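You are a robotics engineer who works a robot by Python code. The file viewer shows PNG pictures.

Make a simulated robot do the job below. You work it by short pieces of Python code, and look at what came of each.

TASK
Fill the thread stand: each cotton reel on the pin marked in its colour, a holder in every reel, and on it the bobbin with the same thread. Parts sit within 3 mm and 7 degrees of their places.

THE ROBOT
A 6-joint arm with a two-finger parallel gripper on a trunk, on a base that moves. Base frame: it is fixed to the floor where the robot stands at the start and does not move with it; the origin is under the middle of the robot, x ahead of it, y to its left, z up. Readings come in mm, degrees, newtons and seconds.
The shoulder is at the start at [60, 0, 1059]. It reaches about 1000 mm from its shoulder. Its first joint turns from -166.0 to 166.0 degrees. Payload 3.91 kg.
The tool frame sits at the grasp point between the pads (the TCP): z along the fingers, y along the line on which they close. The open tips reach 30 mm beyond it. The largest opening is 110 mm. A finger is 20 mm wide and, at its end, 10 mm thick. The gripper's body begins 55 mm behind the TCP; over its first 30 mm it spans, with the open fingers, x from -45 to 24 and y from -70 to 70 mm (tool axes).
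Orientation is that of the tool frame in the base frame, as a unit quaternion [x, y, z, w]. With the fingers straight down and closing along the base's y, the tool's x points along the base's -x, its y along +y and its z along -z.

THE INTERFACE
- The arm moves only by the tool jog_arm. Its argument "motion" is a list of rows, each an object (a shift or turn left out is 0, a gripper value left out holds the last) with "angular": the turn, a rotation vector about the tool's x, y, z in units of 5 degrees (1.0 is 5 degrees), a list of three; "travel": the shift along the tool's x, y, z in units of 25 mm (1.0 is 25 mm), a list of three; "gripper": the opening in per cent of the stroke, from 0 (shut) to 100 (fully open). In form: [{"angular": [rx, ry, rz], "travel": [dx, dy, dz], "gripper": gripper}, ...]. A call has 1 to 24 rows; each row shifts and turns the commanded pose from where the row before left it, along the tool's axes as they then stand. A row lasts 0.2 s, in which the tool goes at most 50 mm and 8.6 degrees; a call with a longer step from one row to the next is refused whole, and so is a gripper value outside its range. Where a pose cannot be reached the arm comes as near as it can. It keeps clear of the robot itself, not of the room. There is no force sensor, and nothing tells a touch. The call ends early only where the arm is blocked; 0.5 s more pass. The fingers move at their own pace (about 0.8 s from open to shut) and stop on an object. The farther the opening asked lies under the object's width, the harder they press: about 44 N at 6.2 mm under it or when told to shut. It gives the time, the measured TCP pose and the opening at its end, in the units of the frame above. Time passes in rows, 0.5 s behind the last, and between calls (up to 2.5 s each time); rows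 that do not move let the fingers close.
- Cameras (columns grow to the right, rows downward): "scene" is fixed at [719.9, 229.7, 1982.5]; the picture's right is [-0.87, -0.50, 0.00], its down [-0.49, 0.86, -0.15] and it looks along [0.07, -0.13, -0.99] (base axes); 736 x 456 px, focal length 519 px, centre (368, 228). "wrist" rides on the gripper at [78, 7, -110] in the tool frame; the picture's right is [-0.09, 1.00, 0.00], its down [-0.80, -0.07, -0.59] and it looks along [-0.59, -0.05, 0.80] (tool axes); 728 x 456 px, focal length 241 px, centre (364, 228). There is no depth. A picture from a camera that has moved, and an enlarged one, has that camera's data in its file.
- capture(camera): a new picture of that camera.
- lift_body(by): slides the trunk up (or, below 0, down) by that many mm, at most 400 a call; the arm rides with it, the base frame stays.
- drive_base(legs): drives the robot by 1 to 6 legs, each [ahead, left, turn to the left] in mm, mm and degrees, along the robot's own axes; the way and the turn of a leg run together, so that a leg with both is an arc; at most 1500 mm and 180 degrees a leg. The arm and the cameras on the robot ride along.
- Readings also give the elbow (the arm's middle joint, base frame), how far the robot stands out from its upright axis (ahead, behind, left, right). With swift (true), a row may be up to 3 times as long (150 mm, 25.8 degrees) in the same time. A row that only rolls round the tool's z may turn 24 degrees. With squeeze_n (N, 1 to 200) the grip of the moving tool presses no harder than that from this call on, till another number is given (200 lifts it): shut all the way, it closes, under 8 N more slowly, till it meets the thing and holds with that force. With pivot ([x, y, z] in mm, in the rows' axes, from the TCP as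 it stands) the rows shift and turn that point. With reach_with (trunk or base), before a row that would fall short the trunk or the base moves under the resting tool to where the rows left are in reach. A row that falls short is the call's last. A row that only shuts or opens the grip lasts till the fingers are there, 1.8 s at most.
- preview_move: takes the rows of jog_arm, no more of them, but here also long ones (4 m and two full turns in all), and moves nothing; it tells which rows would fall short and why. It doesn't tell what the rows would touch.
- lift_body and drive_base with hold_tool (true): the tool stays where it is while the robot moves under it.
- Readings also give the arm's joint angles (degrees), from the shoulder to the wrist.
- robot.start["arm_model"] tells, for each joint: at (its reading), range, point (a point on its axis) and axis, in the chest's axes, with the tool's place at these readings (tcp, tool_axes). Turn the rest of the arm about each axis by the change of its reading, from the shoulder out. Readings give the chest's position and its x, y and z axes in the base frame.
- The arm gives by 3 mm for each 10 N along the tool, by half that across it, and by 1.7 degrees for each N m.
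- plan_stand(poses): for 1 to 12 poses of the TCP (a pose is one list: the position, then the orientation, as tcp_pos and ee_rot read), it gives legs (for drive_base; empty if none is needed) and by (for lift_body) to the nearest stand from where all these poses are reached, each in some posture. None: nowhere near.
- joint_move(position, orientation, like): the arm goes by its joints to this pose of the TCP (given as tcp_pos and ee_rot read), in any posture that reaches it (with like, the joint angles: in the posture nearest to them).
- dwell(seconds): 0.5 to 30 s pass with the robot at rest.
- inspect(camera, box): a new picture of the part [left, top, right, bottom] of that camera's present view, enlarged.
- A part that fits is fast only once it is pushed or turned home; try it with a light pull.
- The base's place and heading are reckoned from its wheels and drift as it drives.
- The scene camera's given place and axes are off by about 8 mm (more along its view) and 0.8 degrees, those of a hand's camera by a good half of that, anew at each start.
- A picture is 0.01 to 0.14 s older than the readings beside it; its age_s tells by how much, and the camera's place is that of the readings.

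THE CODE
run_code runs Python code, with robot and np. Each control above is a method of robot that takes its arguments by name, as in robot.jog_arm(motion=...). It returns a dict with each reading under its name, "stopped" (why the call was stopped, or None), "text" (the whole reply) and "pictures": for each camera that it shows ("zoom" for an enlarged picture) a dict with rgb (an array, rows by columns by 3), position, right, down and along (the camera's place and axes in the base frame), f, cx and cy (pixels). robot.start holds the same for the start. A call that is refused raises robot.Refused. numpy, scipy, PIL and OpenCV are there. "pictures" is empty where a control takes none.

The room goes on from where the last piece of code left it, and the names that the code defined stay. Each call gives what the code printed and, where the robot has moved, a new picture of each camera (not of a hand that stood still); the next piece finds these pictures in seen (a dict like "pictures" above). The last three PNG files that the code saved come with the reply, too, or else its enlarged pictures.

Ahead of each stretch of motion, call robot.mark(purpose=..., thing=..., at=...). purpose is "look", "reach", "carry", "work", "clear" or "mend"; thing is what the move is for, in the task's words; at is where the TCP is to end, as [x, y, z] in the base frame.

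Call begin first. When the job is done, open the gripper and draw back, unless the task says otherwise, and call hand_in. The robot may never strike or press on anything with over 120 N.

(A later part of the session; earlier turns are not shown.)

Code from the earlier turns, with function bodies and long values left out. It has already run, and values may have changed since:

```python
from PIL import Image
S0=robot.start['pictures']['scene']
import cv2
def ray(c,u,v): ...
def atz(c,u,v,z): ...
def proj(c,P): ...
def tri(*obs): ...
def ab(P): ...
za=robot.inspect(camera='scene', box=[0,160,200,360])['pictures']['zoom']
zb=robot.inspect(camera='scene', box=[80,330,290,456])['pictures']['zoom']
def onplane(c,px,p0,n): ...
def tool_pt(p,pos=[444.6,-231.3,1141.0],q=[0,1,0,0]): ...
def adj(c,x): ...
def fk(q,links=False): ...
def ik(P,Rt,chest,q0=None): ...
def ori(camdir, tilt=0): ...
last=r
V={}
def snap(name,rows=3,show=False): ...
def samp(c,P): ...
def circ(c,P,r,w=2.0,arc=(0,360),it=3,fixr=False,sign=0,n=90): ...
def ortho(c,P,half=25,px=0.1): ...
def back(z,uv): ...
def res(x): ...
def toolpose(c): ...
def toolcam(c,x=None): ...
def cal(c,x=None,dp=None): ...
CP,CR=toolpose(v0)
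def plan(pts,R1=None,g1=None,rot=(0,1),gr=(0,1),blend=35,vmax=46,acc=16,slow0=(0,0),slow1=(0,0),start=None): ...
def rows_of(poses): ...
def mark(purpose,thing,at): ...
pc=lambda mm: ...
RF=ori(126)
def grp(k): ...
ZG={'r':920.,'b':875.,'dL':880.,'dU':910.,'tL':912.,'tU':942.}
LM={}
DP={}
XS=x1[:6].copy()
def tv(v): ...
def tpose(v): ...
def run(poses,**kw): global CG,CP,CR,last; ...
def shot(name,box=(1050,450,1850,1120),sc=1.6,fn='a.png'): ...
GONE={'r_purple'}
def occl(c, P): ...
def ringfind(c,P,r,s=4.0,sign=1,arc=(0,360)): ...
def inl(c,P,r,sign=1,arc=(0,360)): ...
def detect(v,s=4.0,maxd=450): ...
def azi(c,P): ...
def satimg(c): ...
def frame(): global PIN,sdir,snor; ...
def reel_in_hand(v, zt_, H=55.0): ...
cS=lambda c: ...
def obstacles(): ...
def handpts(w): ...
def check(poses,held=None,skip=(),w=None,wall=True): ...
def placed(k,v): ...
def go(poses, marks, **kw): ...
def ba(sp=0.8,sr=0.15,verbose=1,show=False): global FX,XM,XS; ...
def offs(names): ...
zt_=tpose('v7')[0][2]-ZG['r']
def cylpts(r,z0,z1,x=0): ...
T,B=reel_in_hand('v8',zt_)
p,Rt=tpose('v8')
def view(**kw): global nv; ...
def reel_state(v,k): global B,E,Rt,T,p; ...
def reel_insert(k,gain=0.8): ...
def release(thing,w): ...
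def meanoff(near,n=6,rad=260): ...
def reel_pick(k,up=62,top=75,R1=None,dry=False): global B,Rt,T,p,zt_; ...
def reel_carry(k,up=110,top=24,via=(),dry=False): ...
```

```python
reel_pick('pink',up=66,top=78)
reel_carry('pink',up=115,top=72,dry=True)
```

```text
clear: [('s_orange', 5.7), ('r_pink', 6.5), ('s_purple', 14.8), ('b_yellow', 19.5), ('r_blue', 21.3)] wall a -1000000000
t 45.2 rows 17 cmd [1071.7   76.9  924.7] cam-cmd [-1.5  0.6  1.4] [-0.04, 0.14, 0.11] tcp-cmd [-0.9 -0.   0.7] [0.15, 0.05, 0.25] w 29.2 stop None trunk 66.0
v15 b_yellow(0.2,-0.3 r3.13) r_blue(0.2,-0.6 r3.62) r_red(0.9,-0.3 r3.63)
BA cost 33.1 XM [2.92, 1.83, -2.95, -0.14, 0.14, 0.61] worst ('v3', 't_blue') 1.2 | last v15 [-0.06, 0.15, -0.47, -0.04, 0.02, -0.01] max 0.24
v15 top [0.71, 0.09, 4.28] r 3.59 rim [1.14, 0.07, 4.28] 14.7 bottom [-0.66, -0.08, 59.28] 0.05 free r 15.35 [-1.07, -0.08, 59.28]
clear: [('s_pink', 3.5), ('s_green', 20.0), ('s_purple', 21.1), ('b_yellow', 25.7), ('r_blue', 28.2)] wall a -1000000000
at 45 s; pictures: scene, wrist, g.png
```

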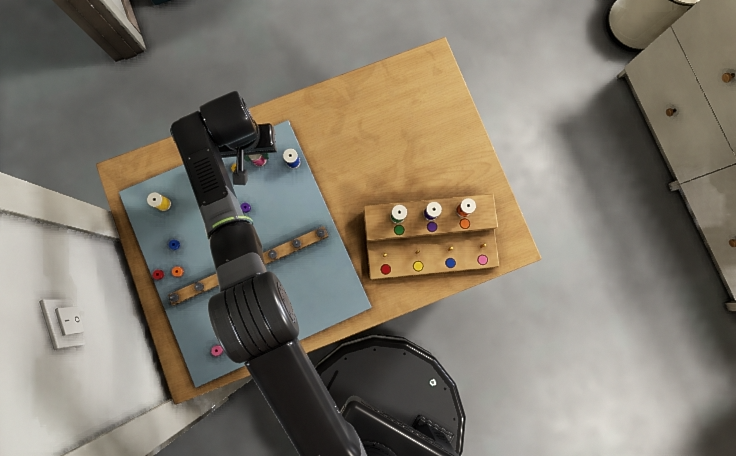

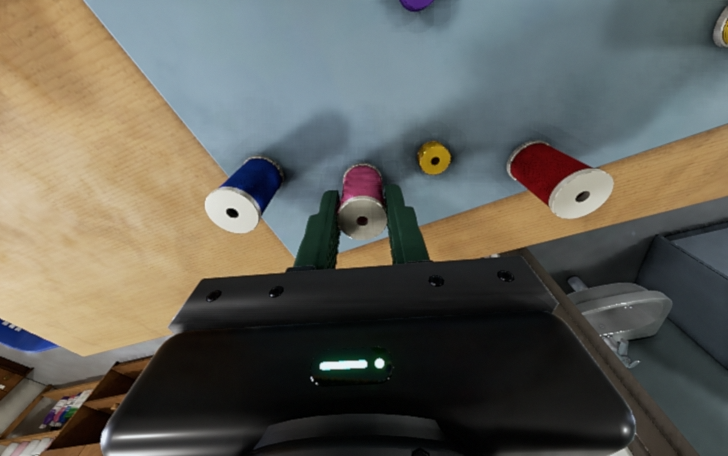

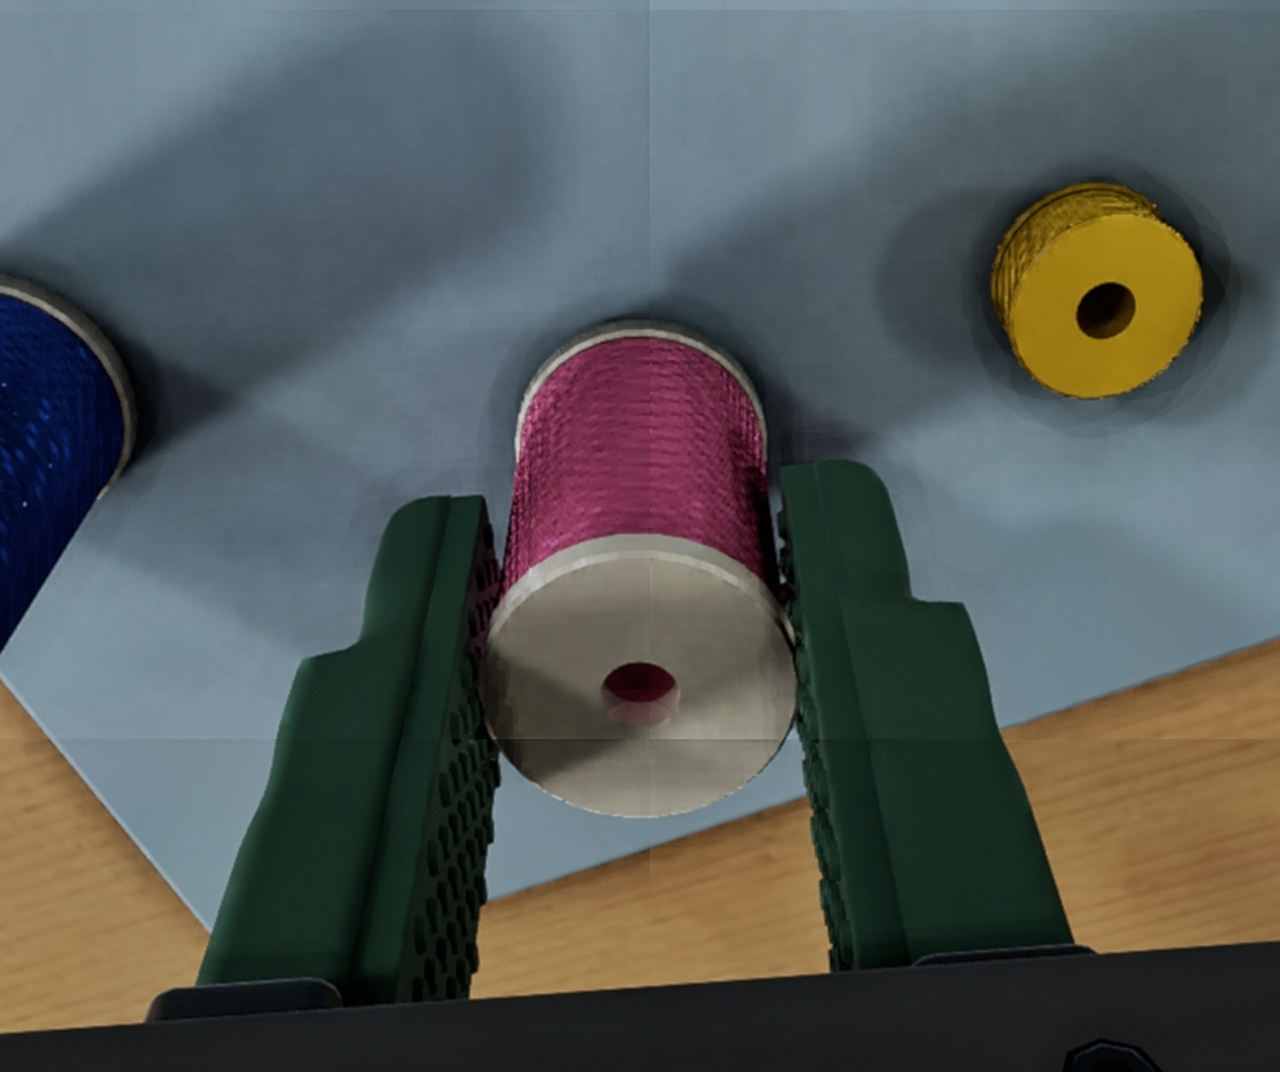

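```python
def reel_finish(k,gain=0.65):
    assert np.hypot(*E[:2])<2.2 and 35.5<E[2]<40, E
    if reel_insert(k,gain=gain):
        release(k+' cotton reel',44);v=view();placed(k,v);return True
reel_carry('pink',up=115,top=72)
if reel_finish('pink'): reel_pick('blue',up=95,top=90,dry=True)
```

```text
clear: [('s_pink', 3.5), ('s_green', 20.0), ('s_purple', 21.1), ('b_yellow', 25.7), ('r_blue', 28.2)] wall a -1000000000
t 49.7 rows 18 cmd [553.3   5.7 976.3] cam-cmd [-0.5  0.5  2.8] [0.02, 0.08, 0.14] tcp-cmd [-2.2 -1.   2.7] [0.15, 0.05, 0.25] w 29.2 stop None trunk 66.0
v16 d_blue(1.5,0.2 r11.44) d_green(2.2,0.2 r11.45) d_pink(1.3,-0.1 r11.44) d_purple(1.9,-0.1 r11.45) d_red(1.8,0.5 r11.45) d_yellow(1.7,0.3 r11.44) R_green(2.8,0.0 r3.61)
BA cost 36.6 XM [2.9, 1.83, -2.97, -0.14, 0.16, 0.6] worst ('v3', 't_blue') 1.2 | last v16 [-1.08, -0.27, -0.71, 0.03, 0.05, -0.02] max 0.19
v16 top [0.63, 0.08, 4.28] r 3.62 rim [1.13, -0.24, 4.28] 14.44 bottom [0.42, 0.06, 59.28] 0.03 free r 15.04 [0.37, 0.05, 59.28]
bottom-pin [-0.52, 0.34, 38.57] top-pin [-0.5  0.5 93.6] true-cmd [-1.5  0.3  2.1]
t 51.4 rows 7 cmd [553.7   5.5 937.6] cam-cmd [-2.4 -0.1  1.7] [0.15, 0.19, 0.06] tcp-cmd [-1.7 -0.7  3.1] [0.15, 0.05, 0.25] w 29.2 stop None trunk 66.0
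v17 d_blue(-0.8,-0.1 r11.34) d_green(-2.1,-0.2 r11.31) d_pink(-0.5,0.2 r11.36) d_purple(-1.6,0.1 r11.30) d_red(-1.5,-0.6 r11.36) d_yellow(-1.1,-0.3 r11.35) R_green(-3.4,0.1 r3.54)
BA cost 38.5 XM [2.93, 1.81, -2.98, -0.14, 0.15, 0.59] worst ('v3', 't_blue') 1.2 | last v17 [0.38, 0.09, 0.91, -0.07, -0.09, 0.05] max 0.14
v17 top [0.63, 0.08, 4.28] r 3.62 rim [1.09, 0.06, 4.28] 14.56 bottom [0.38, 0.08, 59.28] 0.03 free r 15.03 [0.36, 0.07, 59.28]
bottom-pin [-0.59, -0.13, 0.35] top-pin [-0.6 -0.  55.3] true-cmd [-2.  -0.   2.6]
seated True
t 52.1 rows 1 cmd [553.7   5.5 937.6] cam-cmd [-2.1  0.3  2.2] [0.17, 0.14, 0.22] tcp-cmd [-2. -0. -0.] [0.31, 0.1, 0.25] w 44.0 stop None trunk 66.0
v18 d_blue(-0.6,1.0 r11.43) d_green(-0.4,1.2 r11.43) d_pink(-0.7,0.8 r11.44) d_purple(-0.4,1.0 r11.42) d_red(-0.7,1.3 r11.44) d_yellow(-0.7,1.2 r11.44) R_green(-0.1,1.2 r3.59)
BA cost 42.1 XM [2.91, 1.82, -2.96, -0.15, 0.15, 0.61] worst ('v3', 't_blue') 1.2 | last v18 [0.57, -0.82, -0.52, -0.01, -0.08, -0.1] max 0.08
placed pink top-pin [-0.33, -0.56, 55.0] r 3.62 bottom-pin [-0.25, -0.78, 0.0]
clear: [('s_pink', 5.9), ('r_blue', 6.4), ('s_green', 29.7), ('s_purple', 30.3), ('s_blue', 31.9)] wall a -1000000000
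every row is in reach
at 52 s; pictures: scene, wrist, a.png
```

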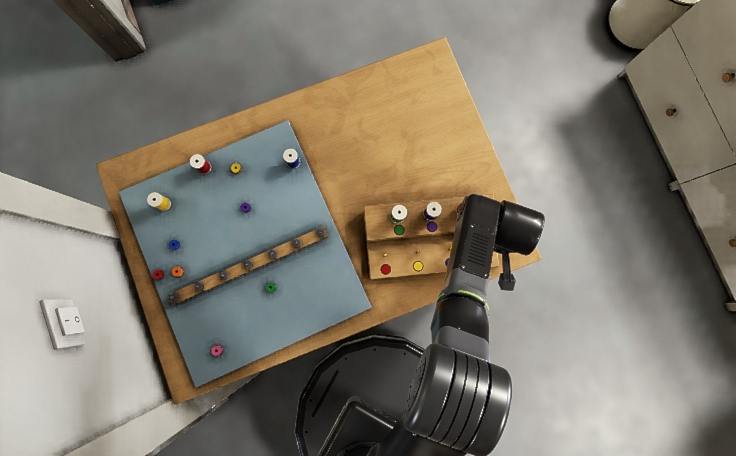

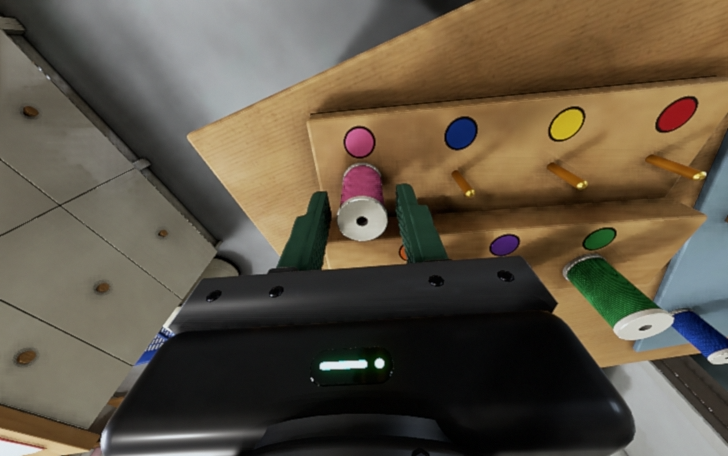

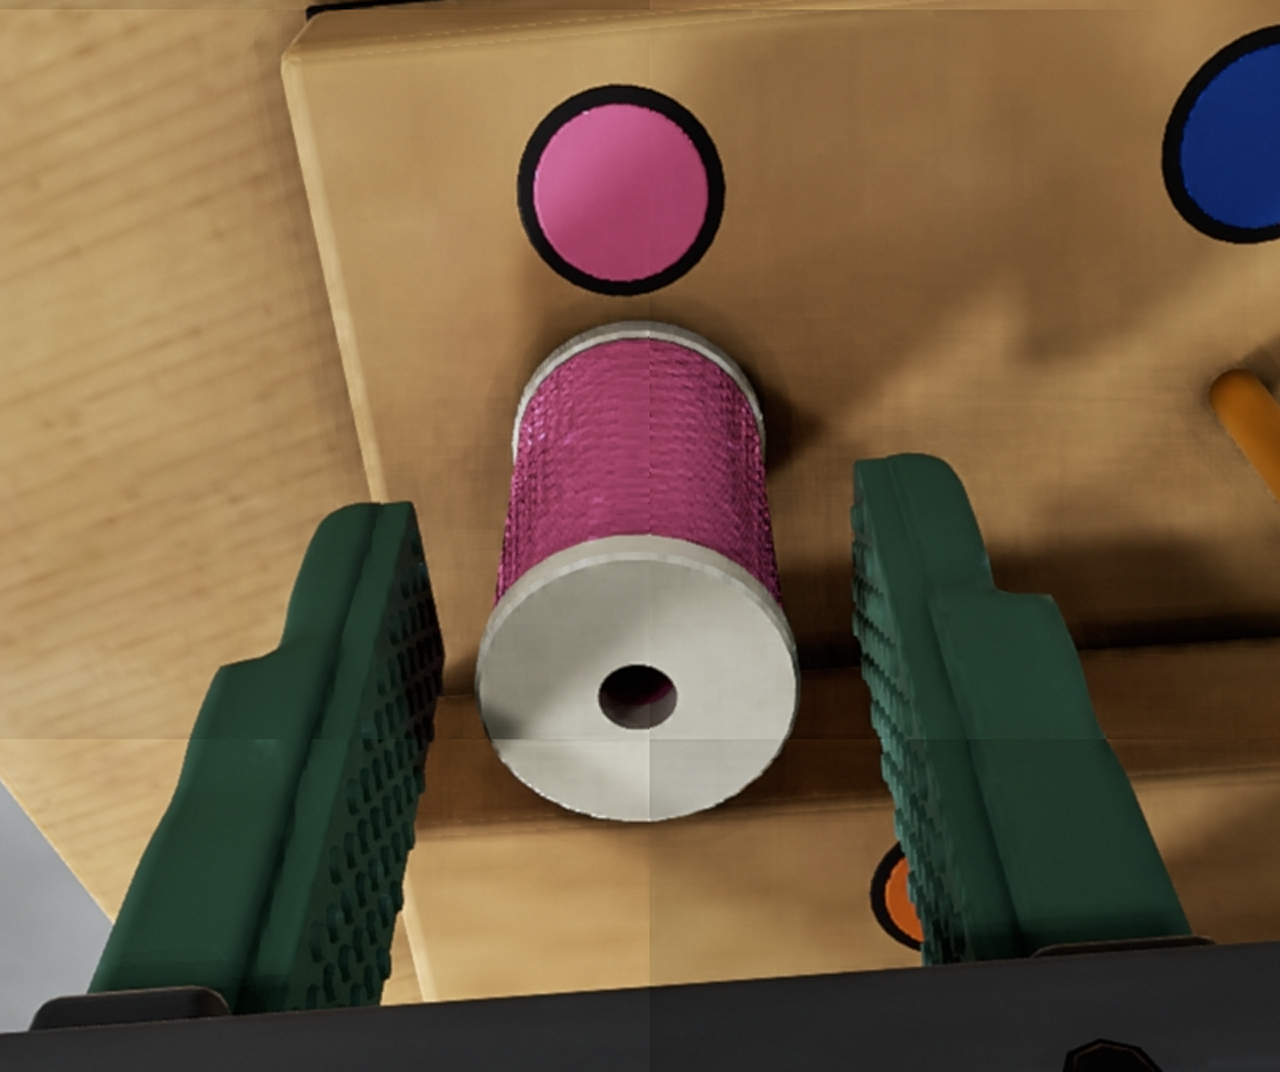

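```python
reel_pick('blue',up=88,top=85)
reel_carry('blue',up=115,top=72,dry=True)
reel_carry('blue',up=115,top=72)
if reel_finish('blue'): reel_pick('red',up=88,top=80,dry=True)
```

```text
clear: [('s_pink', 5.9), ('r_blue', 6.4), ('s_green', 23.5), ('s_purple', 24.0), ('s_orange', 28.2)] wall a -1000000000
t 58.0 rows 18 cmd [1003.3   44.2  924.2] cam-cmd [-2.4  1.1  0.4] [0.06, 0.09, 0.01] tcp-cmd [-2.2  1.4  0.1] [0.1, 0.2, 0.1] w 28.6 stop None trunk 66.0
v19 b_yellow(0.1,0.4 r3.11) r_red(-0.0,0.1 r3.61)
BA cost 43.2 XM [2.88, 1.79, -2.92, -0.15, 0.15, 0.6] worst ('v3', 't_blue') 1.2 | last v19 [-0.11, -0.31, 0.03, -0.04, -0.05, 0.05] max 0.25
v19 top [0.8, 0.06, 3.49] r 3.59 rim [1.29, 0.08, 3.49] 14.73 bottom [-0.86, -0.07, 58.49] 0.06 free r 15.34 [-1.25, -0.07, 58.49]
clear: [('s_blue', 3.3), ('s_green', 20.1), ('s_purple', 25.2), ('s_pink', 32.5), ('s_yellow', 51.2)] wall a -1000000000
clear: [('s_blue', 3.3), ('s_green', 20.1), ('s_purple', 25.2), ('s_pink', 32.5), ('s_yellow', 51.2)] wall a -1000000000
t 62.1 rows 16 cmd [610.7  46.1 975.2] cam-cmd [-1.6 -0.6  2.6] [-0.08, 0.11, 0.07] tcp-cmd [-2.5 -0.5  2.1] [0.1, 0.2, 0.1] w 28.6 stop None trunk 66.0
v20 d_blue(1.0,-0.7 r11.41) d_green(1.3,-0.6 r11.41) d_pink(0.9,-0.8 r11.46) d_red(1.0,-0.5 r11.40) d_yellow(1.0,-0.6 r11.41) R_pink(0.9,-0.8 r3.59)
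BA cost 44.4 XM [2.88, 1.78, -2.95, -0.16, 0.16, 0.6] worst ('v3', 't_blue') 1.2 | last v20 [-0.9, 0.39, -0.39, 0.08, 0.01, -0.03] max 0.1
v20 top [0.77, 0.08, 3.49] r 3.61 rim [1.24, 0.01, 3.49] 14.44 bottom [0.24, 0.08, 58.49] 0.03 free r 15.02 [0.21, 0.08, 58.49]
bottom-pin [-1.1, -0.47, 38.47] top-pin [-1.3 -0.  93.5] true-cmd [-2.5 -0.2  2.2]
t 63.8 rows 7 cmd [611.4  46.4 936.6] cam-cmd [-2.  -0.8  3. ] [0.04, 0.11, 0.05] tcp-cmd [-0.7 -0.3  2.9] [0.1, 0.2, 0.1] w 28.6 stop None trunk 66.0
v21 d_blue(-0.3,-0.4 r11.41) d_green(-0.3,-0.4 r11.40) d_pink(-0.3,-0.4 r11.44) d_red(-0.3,-0.4 r11.42) d_yellow(-0.3,-0.4 r11.41) R_pink(-0.4,-0.4 r3.60)
BA cost 45.2 XM [2.89, 1.78, -2.95, -0.16, 0.15, 0.6] worst ('v3', 't_blue') 1.2 | last v21 [0.37, 0.39, -0.02, 0.0, 0.01, 0.01] max 0.06
v21 top [0.77, 0.08, 3.49] r 3.61 rim [1.23, 0.04, 3.49] 14.51 bottom [0.18, 0.11, 58.49] 0.04 free r 14.97 [0.23, 0.12, 58.49]
bottom-pin [0.5, -0.34, 0.69] top-pin [ 0.2  0.1 55.7] true-cmd [-1.6 -0.4  3. ]
seated True
t 64.3 rows 1 cmd [611.4  46.4 936.6] cam-cmd [-2.9  0.3  2.6] [0.09, 0.21, 0.15] tcp-cmd [-1.4 -0.9  1.6] [0.21, 0.15, 0.1] w 44.5 stop None trunk 66.0
v22 d_blue(-0.7,0.5 r11.44) d_green(-0.5,0.8 r11.40) d_pink(-0.8,0.2 r11.49) d_red(-0.7,0.9 r11.42) d_yellow(-0.7,0.7 r11.43) R_pink(-0.6,-0.0 r3.61)
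BA cost 47.5 XM [2.89, 1.77, -2.96, -0.16, 0.15, 0.6] worst ('v3', 't_blue') 1.2 | last v22 [0.63, -0.64, -0.46, 0.02, -0.09, -0.1] max 0.12
placed blue top-pin [0.21, -0.3, 55.0] r 3.61 bottom-pin [0.3, -0.5, 0.0]
clear: [('s_blue', 5.2), ('r_red', 6.3), ('s_pink', 17.8), ('s_green', 23.4), ('s_yellow', 30.9)] wall a 728
every row is in reach
at 64 s; pictures: scene, wrist, g.png, a.png
```

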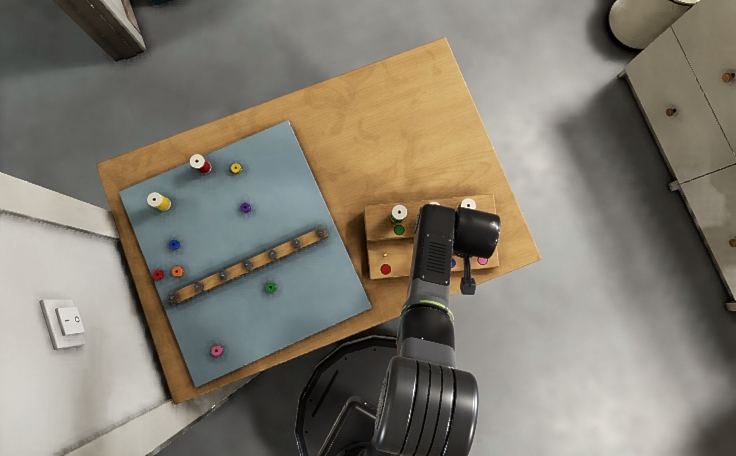

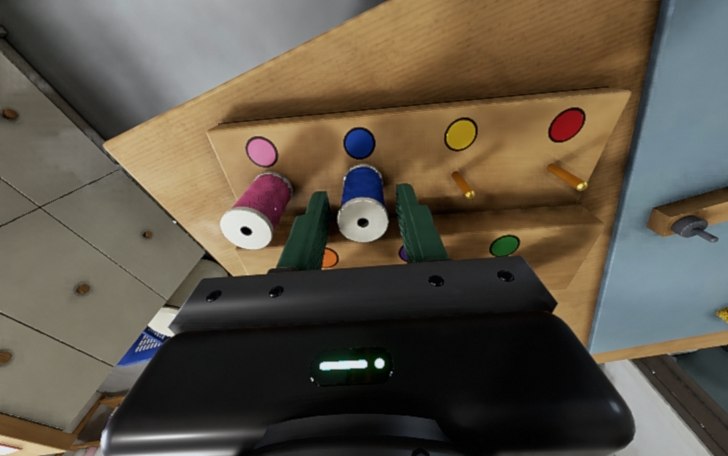

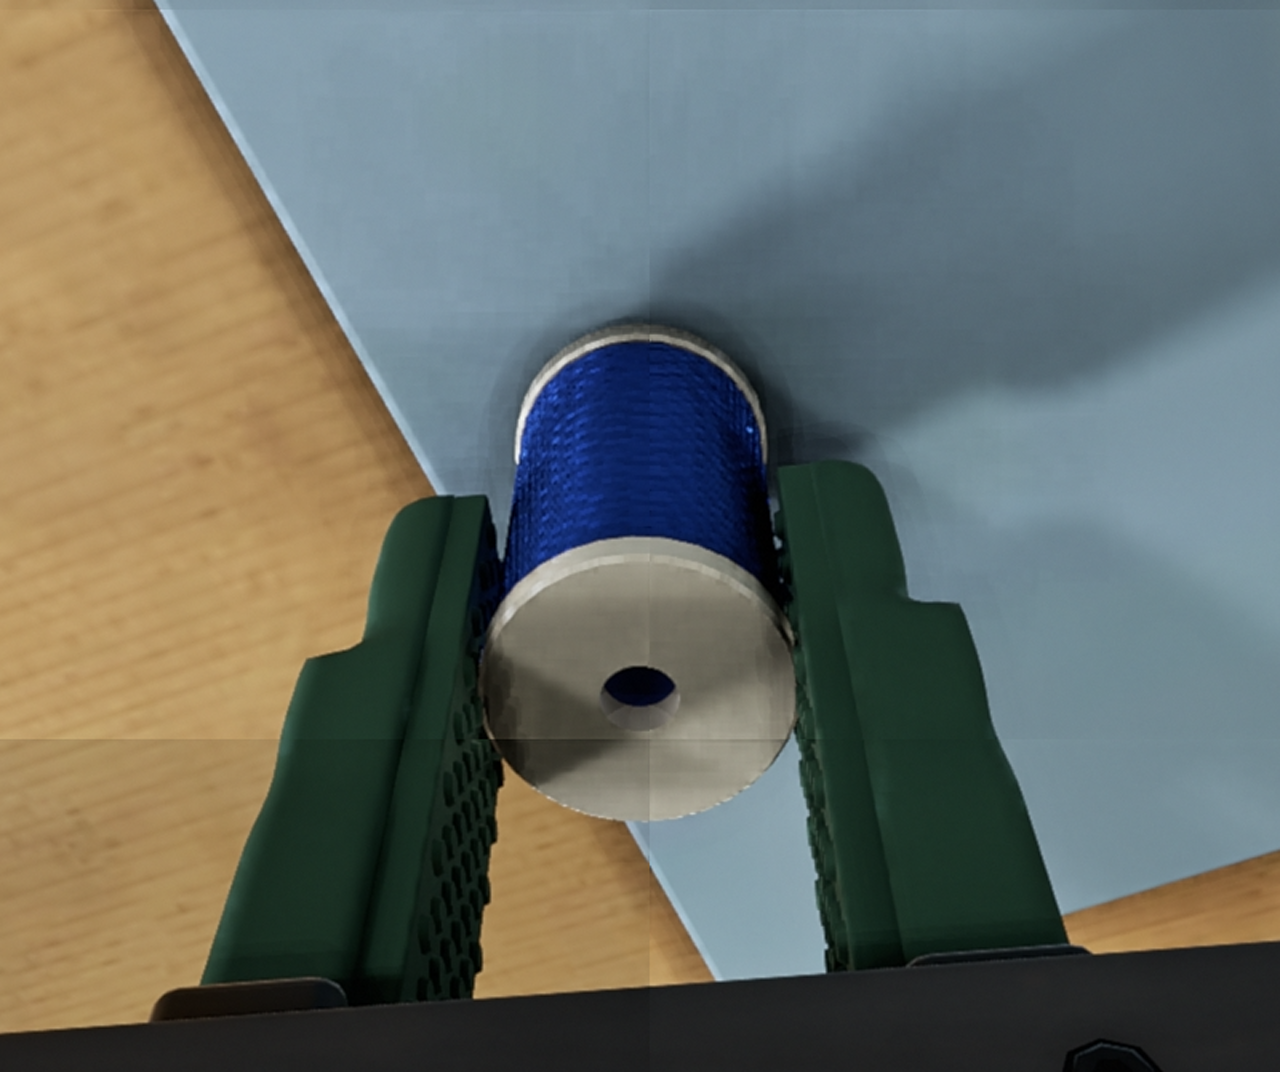

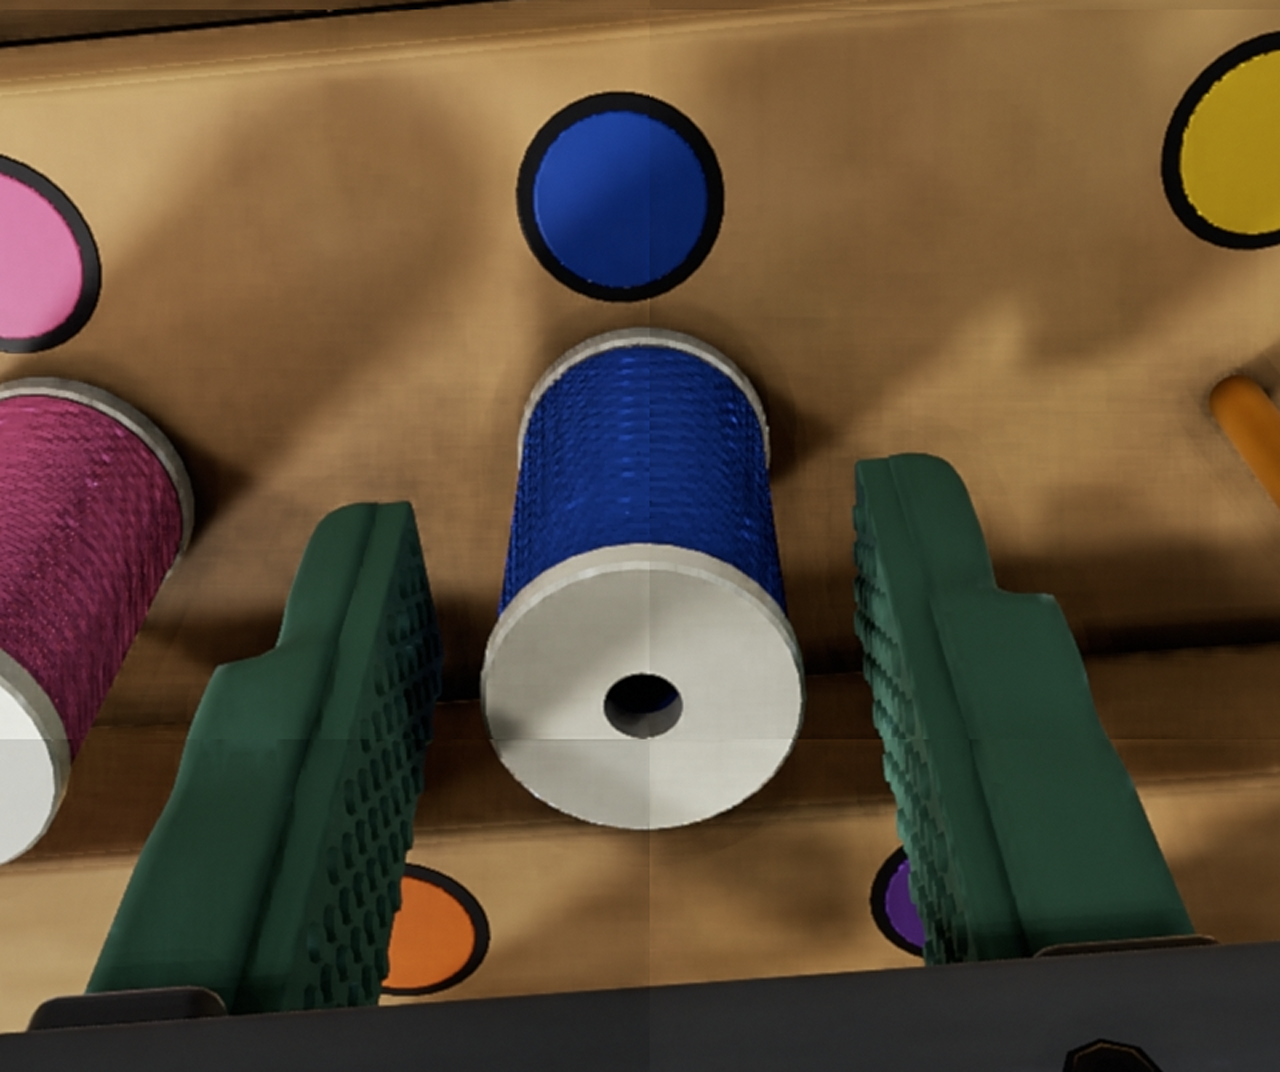

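```python
cS=lambda c:adj(c,XS)
ztab=ZG['r']-55-3.5
tc=[atz(cS(S0),*p,ztab) for p in [(541,259),(446,38),(97,163),(175,403)]]
u=(tc[3]-tc[0])[:2];u/=np.linalg.norm(u);nb=np.array([u[1],-u[0]]);U=np.r_[u,0];NB=np.r_[nb,0];print([ab(t) for t in tc])
def vline(*obs):
    A=[];b=[]
    for c,uu,vv in obs:
        o,d=ray(c,uu,vv);n=np.array([-d[1],d[0]]);n/=np.linalg.norm(n);A.append(n);b.append(n@o[:2])
    return np.linalg.lstsq(np.array(A),np.array(b),rcond=None)[0]
print('post foot',ab(atz(cS(zb),630,163,0)))
print('near post outer edge',ab(vline((cS(zb),230,456),(tv('v0'),680+1570,100+265))))
print('near post inner edge',ab(vline((cS(zb),0,418),(tv('v0'),680+1570,100+482))))
print('far post inner',ab(vline((cS(za),0,115),(tv('v1'),728*4,383*4))))
print('far post outer',ab(vline((cS(za),0,30),(tv('v15'),632*4,392*4))))
for a in(845,860):
  for px in [(91,320),(163,318),(122,432),(192,424)]:
    P=onplane(cS(za),px,tc[0]+U*a,U);print(a,ab(P),round(P[2]))
for k,P in LM.items():
    if k[0] in 'rb' and k not in GONE: print(k,ab(P))
reel_pick('yellow',up=88,top=80,dry=True)
Image.fromarray(np.vstack([cv2.resize(V[v]['rgb'],None,fx=0.5,fy=0.5,interpolation=cv2.INTER_AREA) for v in('v0','v1')])).save('a.png')
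```

```text
[array([0., 0.]), array([ -0. , 551.7]), array([840.2, 552.1]), array([840.6,  -0. ])]
post foot [846.7 -55.7]
near post outer edge [848.  -56.8]
near post inner edge [847.5  12.7]
far post inner [875.9 390.6]
far post outer [397.6  55.8]
845 [845.  230.2] 1212
845 [845.  231.6] 1127
845 [845.  154.3] 1215
845 [845.  151.9] 1131
860 [860. 236.] 1186
860 [860.  237.5] 1097
860 [860.  157.5] 1188
860 [860. 155.] 1102
b_blue [735. 315.]
b_green [571.5 153.6]
b_orange [746.4 257.2]
b_pink [721.3  69.9]
b_purple [564.4 336.8]
b_red [786.8 266. ]
b_yellow [554.4 426.9]
r_red [620.  455.4]
r_yellow [728.9 408.9]
clear: [('s_blue', 5.2), ('r_yellow', 6.4), ('s_pink', 17.8), ('s_green', 28.4), ('s_yellow', 30.9)] wall a 842
every row is in reach
at 64 s; pictures: scene, wrist, a.png
```

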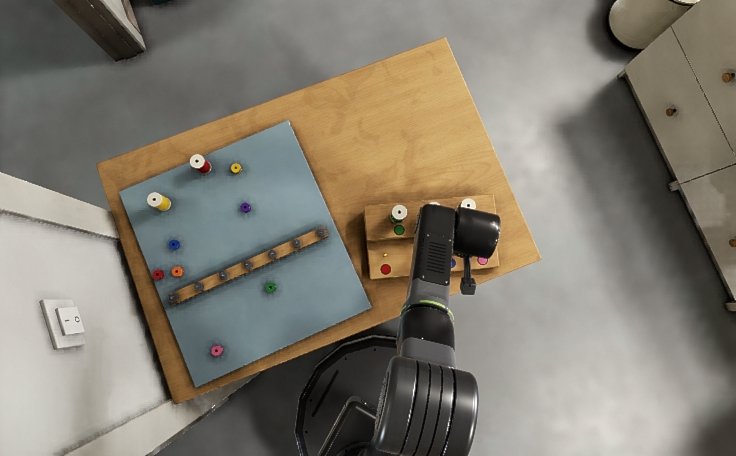

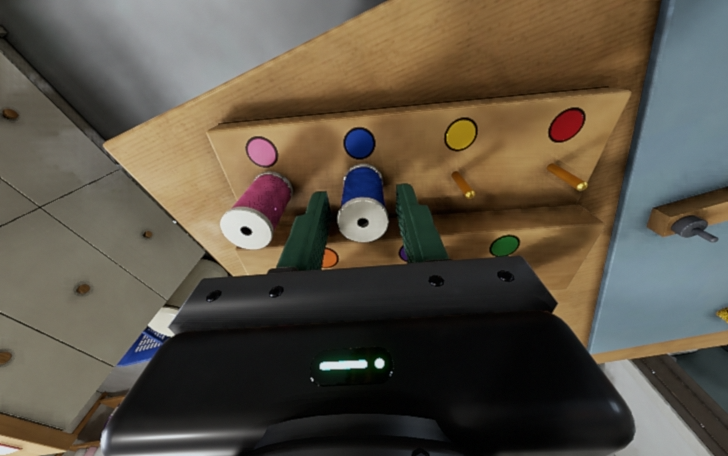

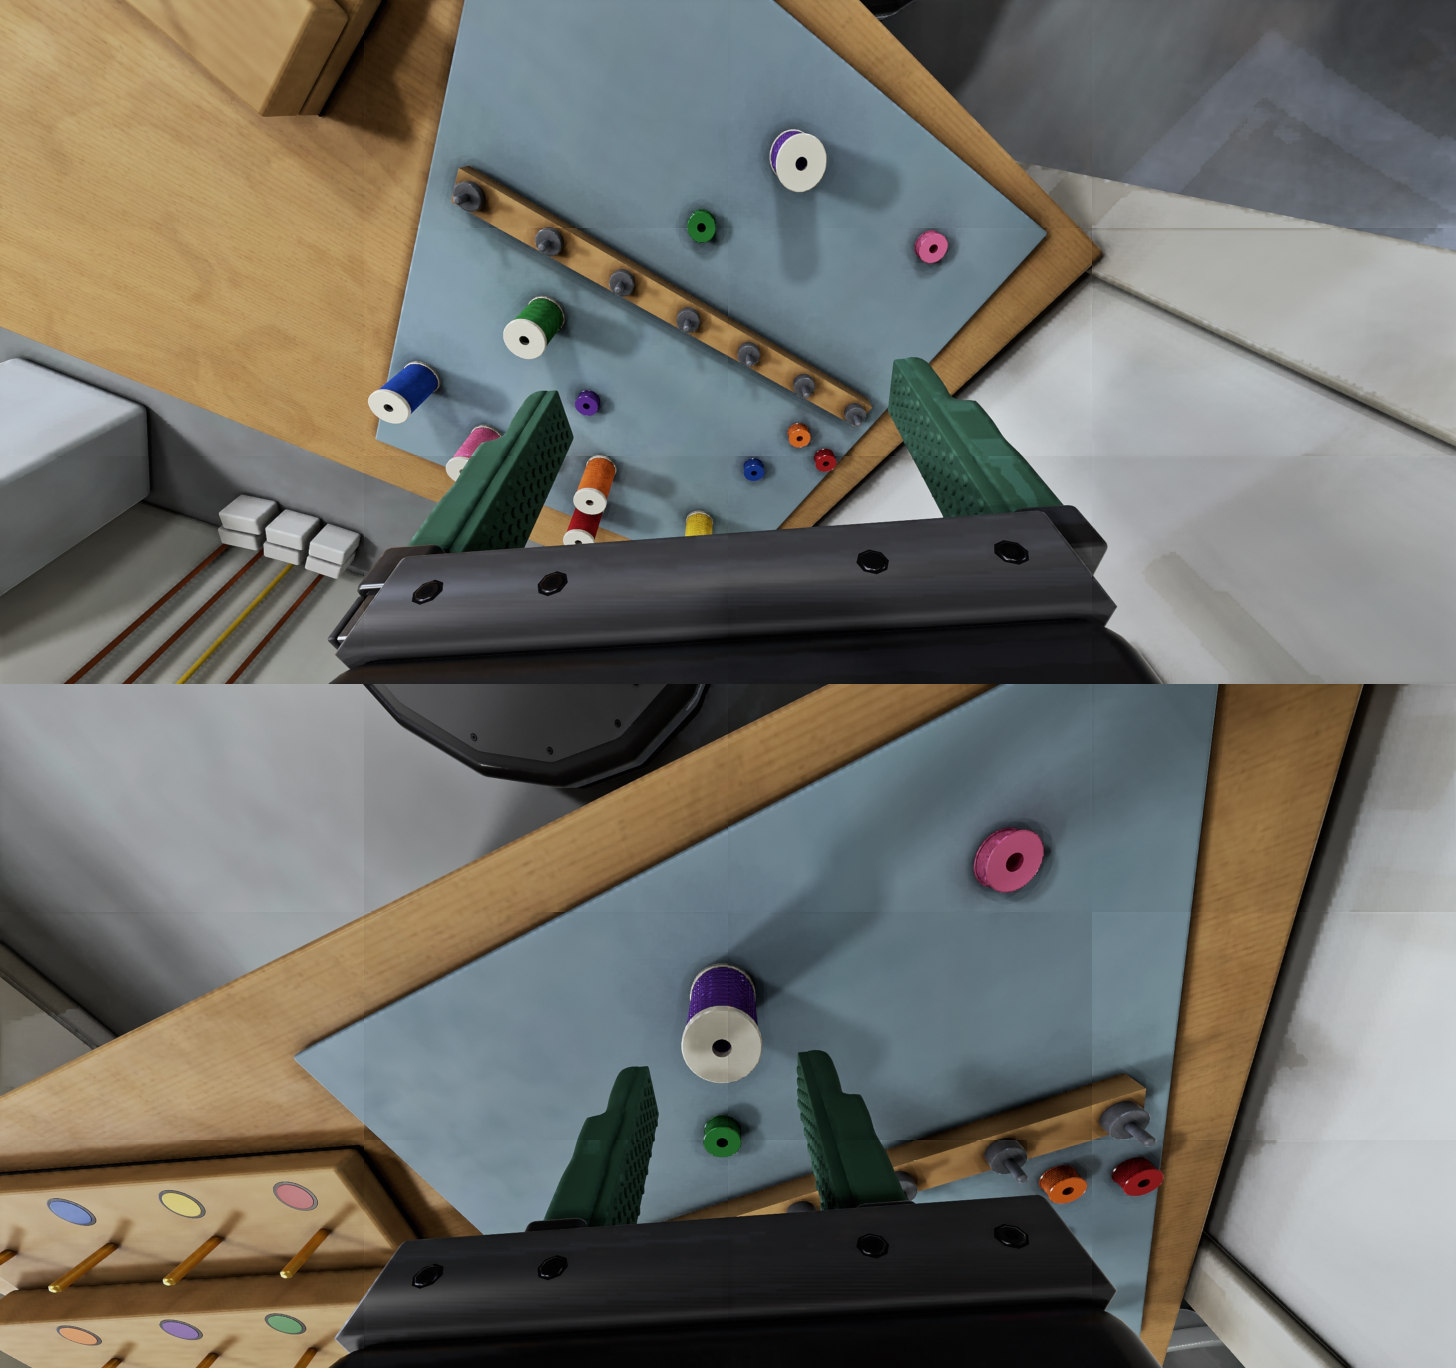

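```python
TILT=0.
def upcam(v):
    t=dict(toolcam(V[v]));F=ori(0,TILT)
    for k in('position','right','down','along'): t[k]=F@t[k]
    return t,F
def reel_in_hand(v,zt_,H=55.0):
    t,F=upcam(v);x0=-np.tan(np.radians(TILT))*4
    Q,_=ringfind(t,np.array([x0,0,-zt_]),3.6,4);Q,r2,e=circ(t,Q,3.6,0.7,sign=1)
    B,_=ringfind(t,Q-[0,0,H],15,2.5,sign=-1,arc=(-70,70))
    B,_,eb=circ(t,B,15,0.6,arc=(-80,80),fixr=True,sign=-1);B2,rb,eb2=circ(t,B,15,0.5,arc=(-85,85),sign=-1)
    print(v,'(upright) top',np.round(Q,2).tolist(),'r',round(r2,2),'bottom',np.round(B,2).tolist(),round(eb,2),'free r',round(rb,2))
    return F.T@Q,F.T@B
def heldcyl(r,Ttool,H):
    F=ori(0,TILT);Q=F@Ttool
    return np.array([Q+(r*np.cos(a),r*np.sin(a),-h) for a in np.arange(0,6.28,0.52) for h in np.linspace(0,H,5)]+[Q-[0,0,H]])@F
def reel_pick(k,up=62,top=75,cd=126,tilt=0,dry=False):
    global zt_,T,B,p,Rt,TILT
    R1=ori(cd,tilt);G=LM['r_'+k]-[0,0,6.5]-R1[:,2]*10;G=G-meanoff(G)
    ps=plan([CP+[0,0,up],G+[0,0,top],G],R1,blend=[28,35],slow1=(25,18),rot=(50,-55))
    check(ps,w=44)
    if dry: print(len(ps),robot.preview_move(motion=rows_of(ps[:24]))['text']);return
    TILT=tilt
    mark('reach',k+' cotton reel',G);run(ps+[(G,ps[-1][1],0.0)]);GONE.add('r_'+k)
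    v=view(fn='g.png');zt_=tpose(v)[0][2]-ZG['r'];T,B=reel_in_hand(v,zt_)
    assert 27.5<last['width']<30.5
def reel_carry(k,up=110,top=24,via=(),dry=False):
    F=ori(0,TILT);Bm=F.T@(F@T-[0.2,0,55]);R1=ori(126,TILT)
    tgt=PIN[k]+[0,0,33+4.5]-R1@Bm;tgt-=meanoff(tgt)
    ps=plan([CP+[0,0,up],*via,tgt+[0,0,top],tgt],R1,blend=[55]+[40]*len(via)+[min(top-8,30)],slow1=(10,10),rot=(100,-55))
    check(ps,held=heldcyl(15,T,55),w=30)
    if dry: return
    mark('carry',k+' cotton reel',tgt);run(ps)
    v=view();reel_state(v,k)
for cd,tl in((180,15),(200,15),(215,15),(180,20)):
    print(cd,tl);reel_pick('yellow',up=85,top=75,cd=cd,tilt=tl,dry=True)
```

```text
180 15
clear: [('s_blue', 5.2), ('r_yellow', 6.1), ('s_pink', 17.8), ('s_green', 22.8), ('s_yellow', 30.9)] wall a 806
20 every row is in reach
200 15
clear: [('s_blue', 5.2), ('r_yellow', 5.7), ('s_pink', 17.8), ('s_green', 22.1), ('s_yellow', 30.9)] wall a 793
20 every row is in reach
215 15
clear: [('s_blue', 5.2), ('r_yellow', 5.5), ('s_pink', 17.8), ('s_green', 21.6), ('s_yellow', 30.9)] wall a 788
20 every row is in reach
180 20
clear: [('s_blue', 5.2), ('r_yellow', 6.1), ('s_pink', 17.8), ('s_green', 22.7), ('s_yellow', 30.9)] wall a 796
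20 every row is in reach
at 64 s; pictures: scene, wrist
```

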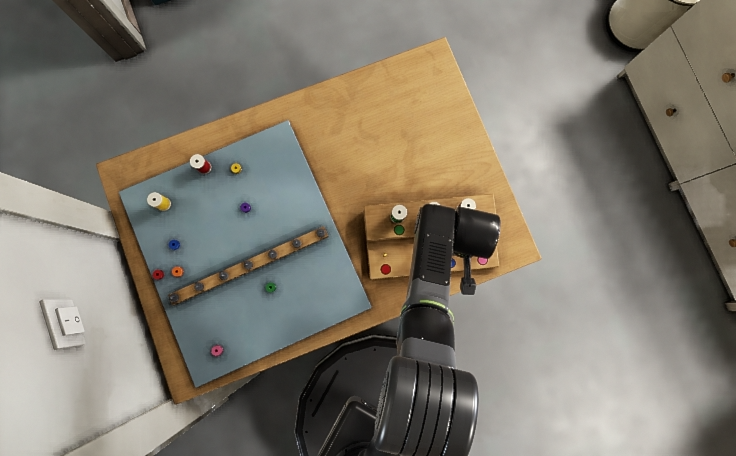

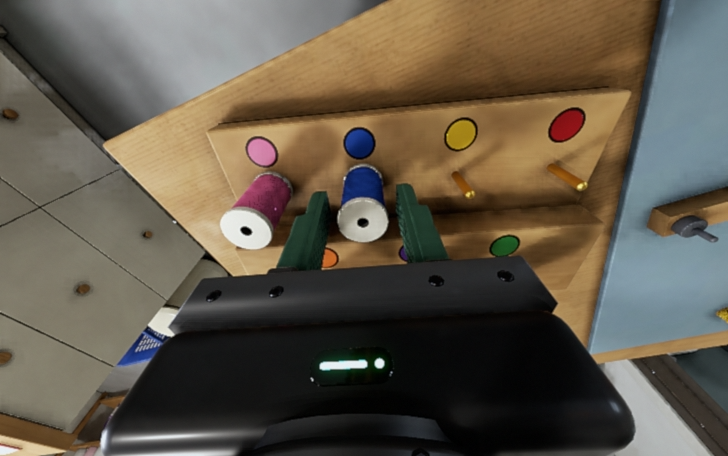

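```python
reel_pick('yellow',up=85,top=75,cd=190,tilt=15)
reel_carry('yellow',up=100,top=60,dry=True)
```

```text
clear: [('s_blue', 5.2), ('r_yellow', 5.9), ('s_pink', 17.8), ('s_green', 22.6), ('s_yellow', 30.9)] wall a 799
t 70.4 rows 21 cmd [1197.6  266.5  924.1] cam-cmd [-3.   1.6  1.5] [0.04, 0.04, -0.03] tcp-cmd [-3.2 -0.7  1.6] [-0.05, 0.12, -0.05] w 29.2 stop None trunk 66.0
v23 b_blue(0.4,2.4 r3.16) b_red(0.3,2.5 r3.16) r_red(1.6,1.3 r3.66)
BA cost 53.4 XM [2.9, 1.77, -2.96, -0.16, 0.15, 0.6] worst ('v3', 't_blue') 1.2 | last v23 [-0.43, -2.48, -0.65, 0.16, -0.03, -0.11] max 0.56
v23 (upright) top [-5.49, -0.03, -3.69] r 3.64 bottom [-5.81, -0.2, -58.69] 0.02 free r 14.98
clear: [('s_yellow', 3.1), ('s_blue', 32.5), ('s_green', 35.8), ('s_red', 51.0), ('s_purple', 51.3)] wall a 799
at 70 s; pictures: scene, wrist, g.png
```

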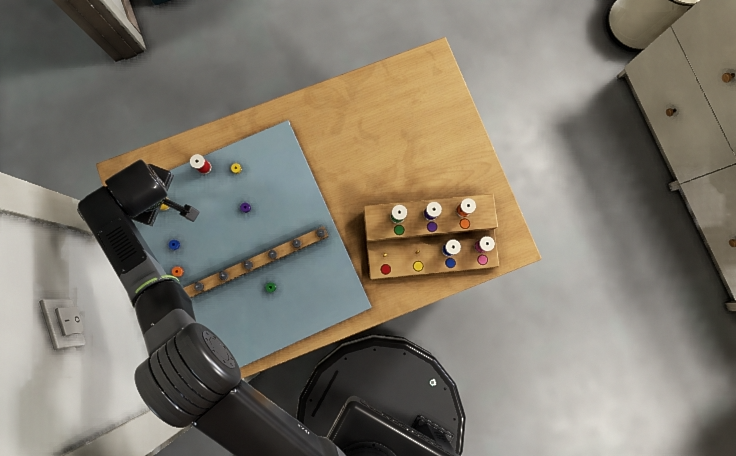

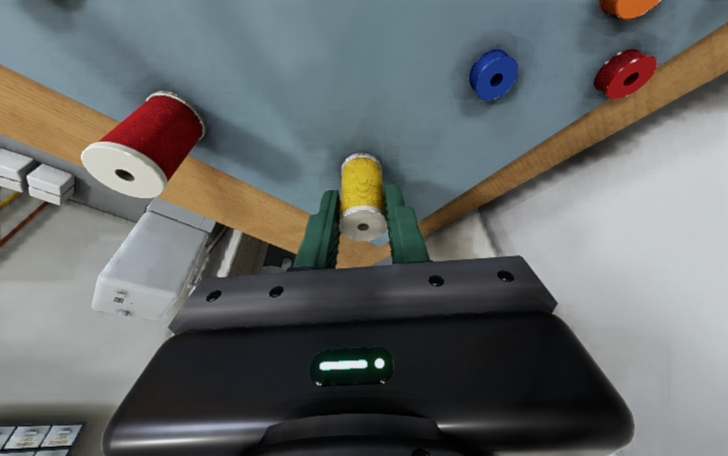

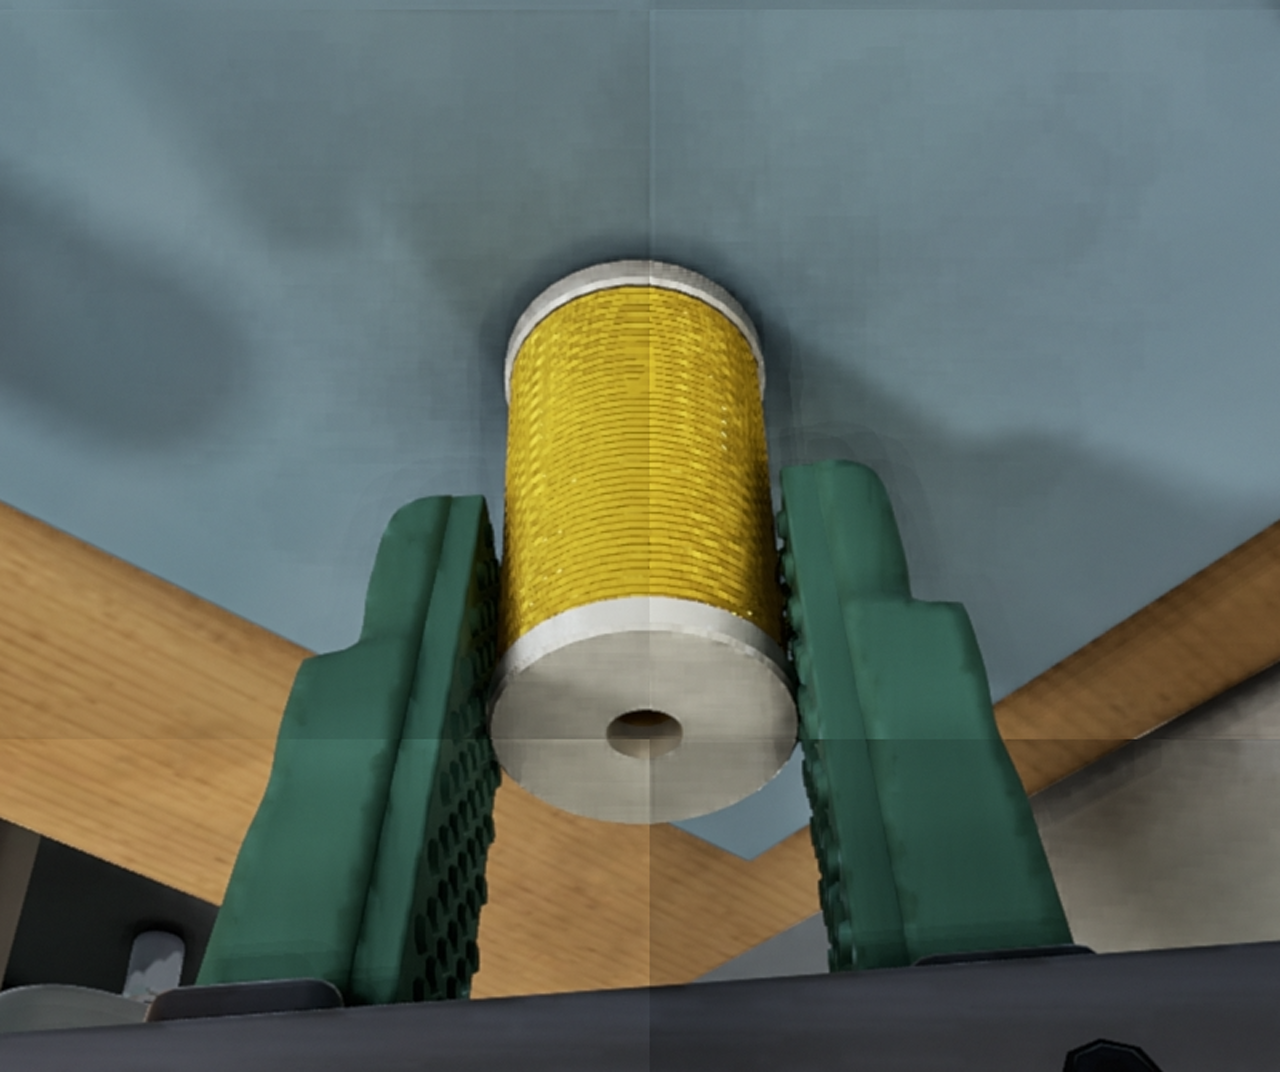

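```python
reel_carry('yellow',up=95,top=52)
```

```text
clear: [('s_yellow', 3.1), ('s_blue', 32.5), ('s_green', 34.4), ('s_red', 51.0), ('s_purple', 51.3)] wall a 799
t 75.0 rows 18 cmd [664.2  91.9 975.3] cam-cmd [-3.   1.1  2.8] [-0.06, 0.19, 0.19] tcp-cmd [-3.4  0.5  3. ] [0.08, 0.13, 0.14] w 29.2 stop None trunk 66.0
v24 d_blue(0.1,-0.3 r11.52) d_orange(0.2,-0.9 r11.54) d_pink(-0.3,-0.6 r11.57) d_red(0.6,0.4 r11.45) d_yellow(0.4,0.1 r11.46) R_pink(-0.2,-1.2 r3.59) R_blue(0.2,-0.7 r3.61)
BA cost 53.0 XM [3.42, 1.78, -3.75, -0.18, 0.15, 0.6] worst ('v3', 't_blue') 1.2 | last v24 [-0.14, -0.65, -0.74, 0.02, -0.06, -0.03] max 0.17
v24 (upright) top [-5.52, -0.01, -3.69] r 3.62 bottom [-5.51, -0.2, -58.69] 0.03 free r 15.14
bottom-pin [-1.72, 0.35, 37.28] top-pin [-1.7  0.3 92.3] true-cmd [-3.2  0.5  2. ]
at 75 s; pictures: scene, wrist, a.png
```

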